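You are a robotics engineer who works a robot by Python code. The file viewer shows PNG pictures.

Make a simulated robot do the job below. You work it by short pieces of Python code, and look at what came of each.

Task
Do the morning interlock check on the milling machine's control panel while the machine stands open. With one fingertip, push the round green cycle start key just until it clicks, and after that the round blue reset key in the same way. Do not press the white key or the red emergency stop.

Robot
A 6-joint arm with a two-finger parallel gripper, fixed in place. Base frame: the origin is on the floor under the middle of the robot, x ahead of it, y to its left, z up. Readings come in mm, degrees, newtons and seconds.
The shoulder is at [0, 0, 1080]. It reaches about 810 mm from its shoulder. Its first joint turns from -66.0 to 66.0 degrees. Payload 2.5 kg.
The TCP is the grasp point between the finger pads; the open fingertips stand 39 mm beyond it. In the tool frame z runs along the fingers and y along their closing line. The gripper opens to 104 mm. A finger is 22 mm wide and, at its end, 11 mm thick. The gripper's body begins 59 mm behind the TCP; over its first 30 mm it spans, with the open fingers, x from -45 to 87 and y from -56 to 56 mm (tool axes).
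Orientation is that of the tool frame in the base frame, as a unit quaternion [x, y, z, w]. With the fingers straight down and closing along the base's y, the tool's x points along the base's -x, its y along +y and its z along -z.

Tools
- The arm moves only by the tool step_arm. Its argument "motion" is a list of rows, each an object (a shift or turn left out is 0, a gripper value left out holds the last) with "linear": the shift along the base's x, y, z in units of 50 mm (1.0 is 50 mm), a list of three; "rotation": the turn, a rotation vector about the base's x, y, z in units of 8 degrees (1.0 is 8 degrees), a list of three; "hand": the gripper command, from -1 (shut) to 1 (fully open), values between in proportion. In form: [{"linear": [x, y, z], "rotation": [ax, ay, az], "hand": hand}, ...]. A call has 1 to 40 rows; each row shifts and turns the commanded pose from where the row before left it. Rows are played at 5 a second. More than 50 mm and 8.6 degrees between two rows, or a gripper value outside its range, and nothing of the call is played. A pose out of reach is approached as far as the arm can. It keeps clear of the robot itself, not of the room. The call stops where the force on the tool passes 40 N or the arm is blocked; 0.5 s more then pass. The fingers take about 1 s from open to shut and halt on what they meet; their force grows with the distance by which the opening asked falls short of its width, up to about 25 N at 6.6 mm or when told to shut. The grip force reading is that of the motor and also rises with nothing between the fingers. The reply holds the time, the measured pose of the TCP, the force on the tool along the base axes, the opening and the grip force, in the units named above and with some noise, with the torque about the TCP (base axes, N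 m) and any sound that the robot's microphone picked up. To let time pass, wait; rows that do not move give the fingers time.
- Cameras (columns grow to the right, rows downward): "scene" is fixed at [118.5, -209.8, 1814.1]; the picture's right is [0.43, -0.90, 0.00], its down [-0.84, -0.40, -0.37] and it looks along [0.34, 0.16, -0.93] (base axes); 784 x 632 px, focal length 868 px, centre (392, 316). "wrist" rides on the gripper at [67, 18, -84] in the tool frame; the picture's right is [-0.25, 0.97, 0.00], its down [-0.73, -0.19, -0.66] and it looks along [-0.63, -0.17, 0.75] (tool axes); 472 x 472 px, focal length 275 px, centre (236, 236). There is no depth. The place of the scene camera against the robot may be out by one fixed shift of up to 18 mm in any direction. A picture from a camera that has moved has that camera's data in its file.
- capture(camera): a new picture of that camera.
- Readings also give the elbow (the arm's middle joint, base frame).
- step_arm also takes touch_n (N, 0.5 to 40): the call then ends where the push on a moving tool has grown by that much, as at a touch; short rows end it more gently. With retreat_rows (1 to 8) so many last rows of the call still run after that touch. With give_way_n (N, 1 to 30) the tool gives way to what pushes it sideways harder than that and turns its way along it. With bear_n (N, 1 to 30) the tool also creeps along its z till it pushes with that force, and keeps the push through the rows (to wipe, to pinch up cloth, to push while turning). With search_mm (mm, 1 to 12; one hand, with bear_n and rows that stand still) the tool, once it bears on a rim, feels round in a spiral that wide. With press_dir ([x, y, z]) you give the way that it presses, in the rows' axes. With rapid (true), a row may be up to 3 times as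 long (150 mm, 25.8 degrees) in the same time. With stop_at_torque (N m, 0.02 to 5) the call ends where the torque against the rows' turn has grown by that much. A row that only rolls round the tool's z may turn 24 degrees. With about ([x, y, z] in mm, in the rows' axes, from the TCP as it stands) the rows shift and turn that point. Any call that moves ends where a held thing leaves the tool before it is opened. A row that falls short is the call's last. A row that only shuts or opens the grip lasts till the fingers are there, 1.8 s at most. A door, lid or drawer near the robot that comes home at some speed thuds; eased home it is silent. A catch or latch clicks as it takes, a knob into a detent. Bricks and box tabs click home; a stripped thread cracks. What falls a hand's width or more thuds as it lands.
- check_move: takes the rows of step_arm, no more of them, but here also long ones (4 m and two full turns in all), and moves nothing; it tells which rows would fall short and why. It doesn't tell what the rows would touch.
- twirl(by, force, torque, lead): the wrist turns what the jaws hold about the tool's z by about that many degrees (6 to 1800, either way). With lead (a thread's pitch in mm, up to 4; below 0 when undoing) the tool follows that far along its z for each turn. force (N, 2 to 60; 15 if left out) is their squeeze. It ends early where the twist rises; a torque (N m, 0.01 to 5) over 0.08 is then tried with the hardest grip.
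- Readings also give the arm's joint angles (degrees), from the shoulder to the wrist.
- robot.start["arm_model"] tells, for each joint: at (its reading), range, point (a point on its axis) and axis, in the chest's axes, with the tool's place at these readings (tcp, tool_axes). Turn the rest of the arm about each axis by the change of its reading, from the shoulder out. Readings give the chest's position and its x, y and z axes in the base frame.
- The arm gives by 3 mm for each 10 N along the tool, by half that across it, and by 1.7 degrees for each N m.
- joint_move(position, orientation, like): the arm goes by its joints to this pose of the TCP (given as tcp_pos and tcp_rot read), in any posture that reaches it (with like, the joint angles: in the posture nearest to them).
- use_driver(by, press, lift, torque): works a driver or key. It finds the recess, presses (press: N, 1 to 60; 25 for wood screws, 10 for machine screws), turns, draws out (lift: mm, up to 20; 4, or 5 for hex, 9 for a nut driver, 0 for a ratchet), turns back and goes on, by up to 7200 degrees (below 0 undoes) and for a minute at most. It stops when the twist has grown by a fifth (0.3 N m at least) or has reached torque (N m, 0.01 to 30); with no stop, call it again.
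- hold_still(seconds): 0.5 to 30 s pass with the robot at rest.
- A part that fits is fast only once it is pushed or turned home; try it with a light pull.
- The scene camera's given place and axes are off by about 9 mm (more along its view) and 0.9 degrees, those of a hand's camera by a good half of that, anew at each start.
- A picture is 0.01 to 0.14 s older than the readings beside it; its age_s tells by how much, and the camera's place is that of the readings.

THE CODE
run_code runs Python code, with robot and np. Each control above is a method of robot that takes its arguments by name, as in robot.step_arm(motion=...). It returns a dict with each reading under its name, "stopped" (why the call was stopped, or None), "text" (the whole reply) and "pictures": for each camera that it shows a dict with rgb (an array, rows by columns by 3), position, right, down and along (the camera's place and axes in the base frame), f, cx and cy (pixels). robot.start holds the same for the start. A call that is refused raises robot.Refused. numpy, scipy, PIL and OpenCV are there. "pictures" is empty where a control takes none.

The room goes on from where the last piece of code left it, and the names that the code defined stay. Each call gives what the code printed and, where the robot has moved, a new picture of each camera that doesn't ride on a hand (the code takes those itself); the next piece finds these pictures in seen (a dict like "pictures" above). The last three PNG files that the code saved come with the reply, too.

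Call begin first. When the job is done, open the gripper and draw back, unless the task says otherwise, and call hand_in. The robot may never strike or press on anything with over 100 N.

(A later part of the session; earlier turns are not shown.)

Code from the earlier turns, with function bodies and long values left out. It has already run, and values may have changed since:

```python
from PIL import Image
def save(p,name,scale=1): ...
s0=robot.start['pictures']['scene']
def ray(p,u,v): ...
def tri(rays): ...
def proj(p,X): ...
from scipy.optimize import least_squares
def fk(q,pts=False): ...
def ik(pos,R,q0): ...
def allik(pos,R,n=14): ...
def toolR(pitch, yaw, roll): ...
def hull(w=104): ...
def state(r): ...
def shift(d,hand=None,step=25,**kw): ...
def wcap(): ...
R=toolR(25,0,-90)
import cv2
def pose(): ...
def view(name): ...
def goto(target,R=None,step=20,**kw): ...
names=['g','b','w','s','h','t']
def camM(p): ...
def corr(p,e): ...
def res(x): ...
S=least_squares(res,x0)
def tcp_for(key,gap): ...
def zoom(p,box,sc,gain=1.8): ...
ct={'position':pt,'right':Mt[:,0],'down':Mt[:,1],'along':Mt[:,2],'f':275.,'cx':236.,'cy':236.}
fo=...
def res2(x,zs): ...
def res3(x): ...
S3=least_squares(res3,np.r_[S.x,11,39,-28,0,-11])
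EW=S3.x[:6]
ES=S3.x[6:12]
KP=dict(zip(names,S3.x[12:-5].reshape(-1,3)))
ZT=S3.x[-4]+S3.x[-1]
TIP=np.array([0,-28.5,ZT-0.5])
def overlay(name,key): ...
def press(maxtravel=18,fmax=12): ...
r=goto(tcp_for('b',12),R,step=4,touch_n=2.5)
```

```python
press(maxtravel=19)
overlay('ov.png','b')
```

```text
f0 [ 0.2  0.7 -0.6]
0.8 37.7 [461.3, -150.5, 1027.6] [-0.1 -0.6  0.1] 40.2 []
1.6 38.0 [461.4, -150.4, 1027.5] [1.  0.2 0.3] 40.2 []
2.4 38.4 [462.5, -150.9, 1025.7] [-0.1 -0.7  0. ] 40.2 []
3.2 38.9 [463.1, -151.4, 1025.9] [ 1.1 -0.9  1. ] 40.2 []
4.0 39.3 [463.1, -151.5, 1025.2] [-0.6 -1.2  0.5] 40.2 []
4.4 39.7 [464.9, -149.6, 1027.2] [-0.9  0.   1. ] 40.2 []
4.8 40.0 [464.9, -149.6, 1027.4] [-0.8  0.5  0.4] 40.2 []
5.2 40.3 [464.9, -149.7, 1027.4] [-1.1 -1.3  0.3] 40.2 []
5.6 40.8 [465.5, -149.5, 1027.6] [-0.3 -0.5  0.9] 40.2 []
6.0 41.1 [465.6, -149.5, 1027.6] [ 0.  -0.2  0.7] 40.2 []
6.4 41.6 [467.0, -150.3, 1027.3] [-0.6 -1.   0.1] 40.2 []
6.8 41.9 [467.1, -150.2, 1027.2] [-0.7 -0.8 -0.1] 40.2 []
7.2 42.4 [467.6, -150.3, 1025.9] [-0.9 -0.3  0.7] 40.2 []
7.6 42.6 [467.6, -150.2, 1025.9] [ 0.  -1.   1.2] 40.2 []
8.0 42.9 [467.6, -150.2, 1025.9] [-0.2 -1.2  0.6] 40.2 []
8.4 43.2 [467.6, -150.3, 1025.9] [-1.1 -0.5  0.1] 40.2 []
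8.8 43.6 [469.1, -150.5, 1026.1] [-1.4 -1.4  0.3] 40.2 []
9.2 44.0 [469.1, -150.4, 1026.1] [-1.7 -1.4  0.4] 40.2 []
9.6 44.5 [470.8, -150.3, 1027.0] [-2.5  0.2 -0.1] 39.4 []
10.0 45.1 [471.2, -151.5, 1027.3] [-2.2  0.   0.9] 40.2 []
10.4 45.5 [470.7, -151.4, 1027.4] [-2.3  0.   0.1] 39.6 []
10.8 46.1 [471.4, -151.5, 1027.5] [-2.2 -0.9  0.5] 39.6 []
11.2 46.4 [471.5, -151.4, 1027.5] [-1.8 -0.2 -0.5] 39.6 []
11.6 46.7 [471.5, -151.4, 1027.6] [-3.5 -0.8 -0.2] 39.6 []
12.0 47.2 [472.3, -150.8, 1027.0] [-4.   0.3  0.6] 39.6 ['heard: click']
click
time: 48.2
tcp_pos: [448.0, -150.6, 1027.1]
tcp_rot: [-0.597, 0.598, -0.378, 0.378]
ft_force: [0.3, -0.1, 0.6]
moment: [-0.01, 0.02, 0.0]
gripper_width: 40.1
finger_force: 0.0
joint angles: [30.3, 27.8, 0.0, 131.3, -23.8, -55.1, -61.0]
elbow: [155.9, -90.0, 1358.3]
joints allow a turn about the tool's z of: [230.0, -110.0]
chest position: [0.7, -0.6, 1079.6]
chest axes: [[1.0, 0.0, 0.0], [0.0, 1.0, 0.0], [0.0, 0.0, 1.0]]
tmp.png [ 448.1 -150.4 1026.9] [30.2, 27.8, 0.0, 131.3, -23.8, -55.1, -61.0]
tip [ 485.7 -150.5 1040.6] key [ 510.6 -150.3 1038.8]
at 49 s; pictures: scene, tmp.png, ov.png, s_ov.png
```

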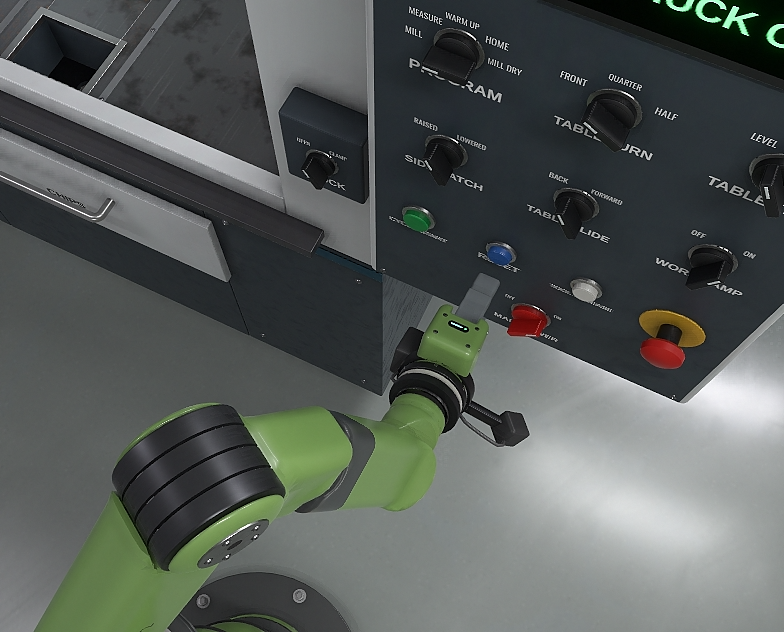

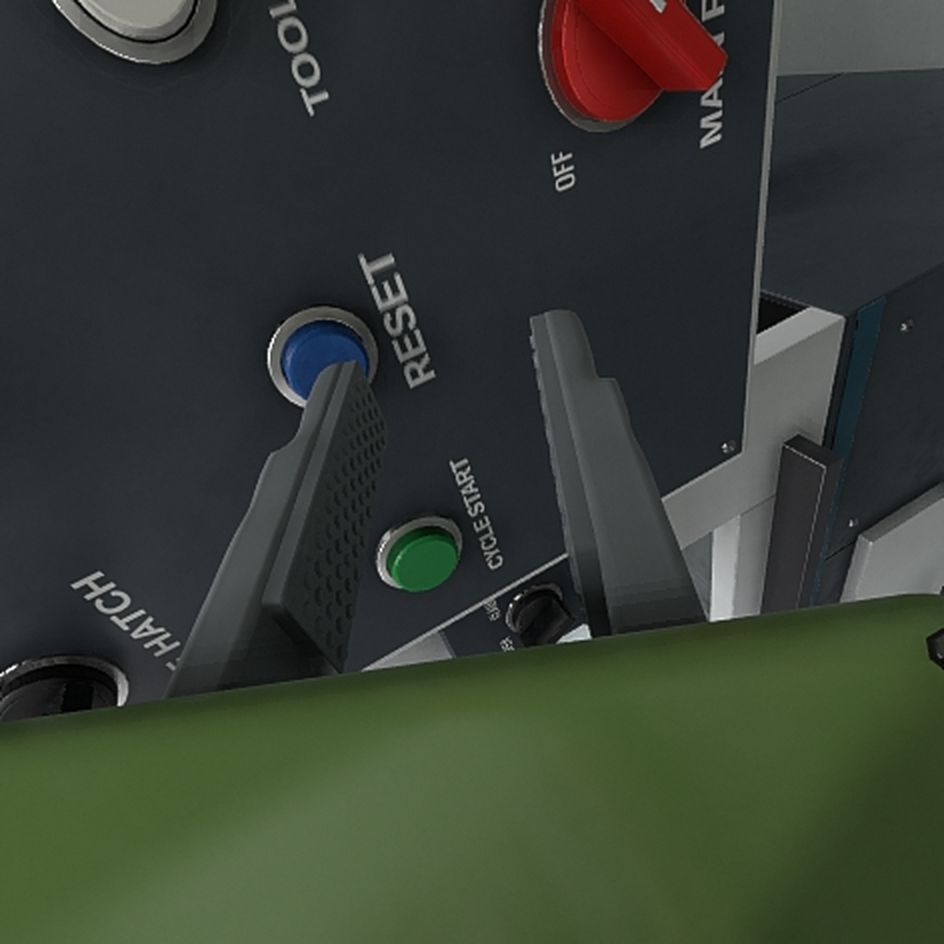

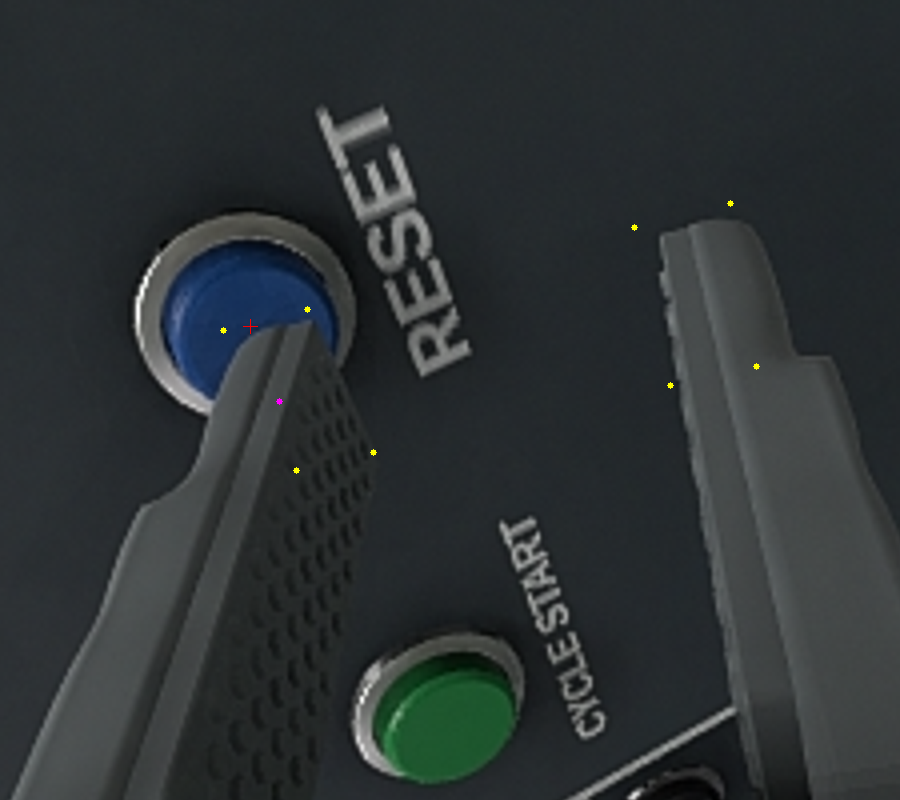

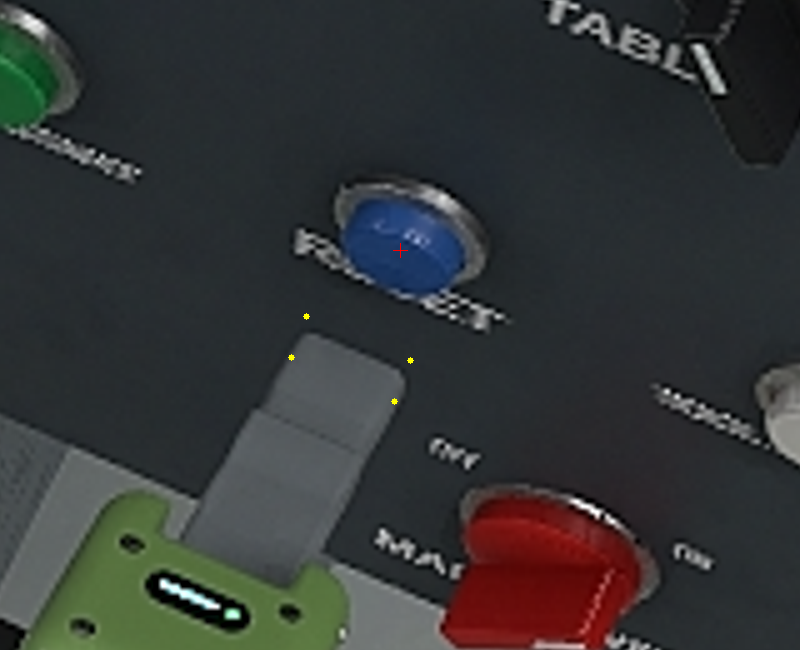

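```python
r=goto([395,-150,1055],step=15);print(state(r))
r=goto([345,-130,1150],step=15);print(state(r))
r=robot.step_arm(motion=[{'hand':1}]);print(r['text'])
r=robot.hold_still(seconds=2);print(r['text'])
s=robot.capture(camera='scene')['pictures']['scene']
Image.fromarray(np.hstack([s0['rgb'][:410,370:],s['rgb'][:410,370:]])).resize((1242,615),Image.LANCZOS).save('cmp.png')
```

```text
([393.3, -150.4, 1054.6], [-0.597, 0.599, -0.377, 0.378], [-0.5, 0.1, 0.3], 40.1, [36.2, 18.2, 0.0, 140.1, -31.0, -56.1, -57.8], None)
([345.3, -128.8, 1147.7], [-0.597, 0.599, -0.377, 0.378], [-0.3, -0.2, -1.1], 40.1, [39.4, -5.6, 0.0, 141.2, -59.9, -43.4, -31.3], None)
time: 54.0
tcp_pos: [344.6, -129.5, 1147.5]
tcp_rot: [-0.597, 0.599, -0.377, 0.378]
ft_force: [0.6, -0.2, 0.0]
mean force: [0.05, -0.15, -0.02]
moment: [-0.01, 0.01, -0.04]
gripper_width: 103.8
finger_force: 0.2
joint angles: [39.4, -5.5, 0.0, 141.3, -59.5, -43.5, -31.7]
elbow: [-4.9, 5.3, 1413.7]
joints allow a turn about the tool's z of: [200.0, -140.0]
chest position: [0.7, -0.6, 1079.6]
chest axes: [[1.0, 0.0, 0.0], [0.0, 1.0, 0.0], [0.0, 0.0, 1.0]]
time: 56.0
tcp_pos: [344.6, -129.6, 1147.6]
tcp_rot: [-0.597, 0.599, -0.377, 0.378]
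ft_force: [-0.3, -0.3, -0.4]
mean force: [0.13, -0.04, -0.02]
moment: [-0.01, 0.02, -0.01]
gripper_width: 103.8
finger_force: 0.1
joint angles: [39.4, -5.5, 0.0, 141.3, -59.5, -43.5, -31.8]
elbow: [-4.9, 5.3, 1413.7]
chest position: [0.7, -0.6, 1079.6]
chest axes: [[1.0, 0.0, 0.0], [0.0, 1.0, 0.0], [0.0, 0.0, 1.0]]
at 56 s; pictures: scene, cmp.png
```

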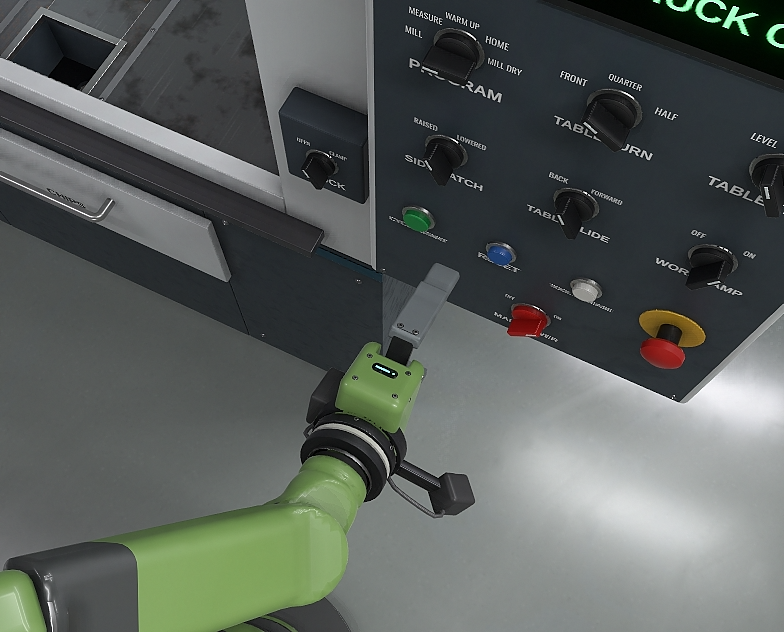

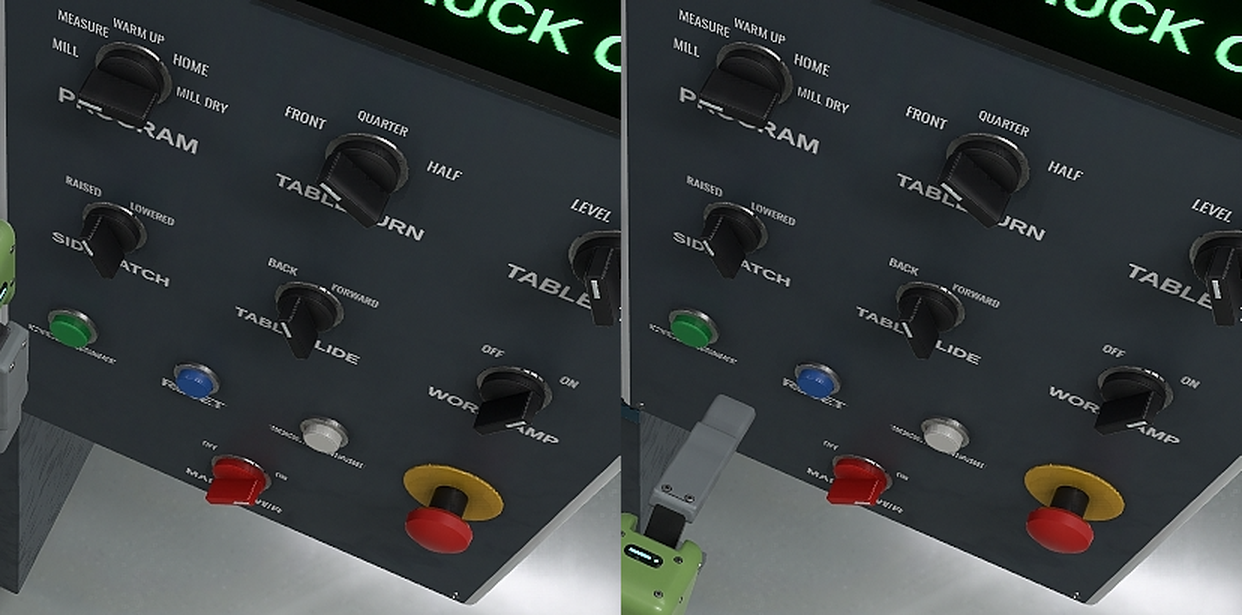

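Request:
hand_in()

```text
Handed in.
```

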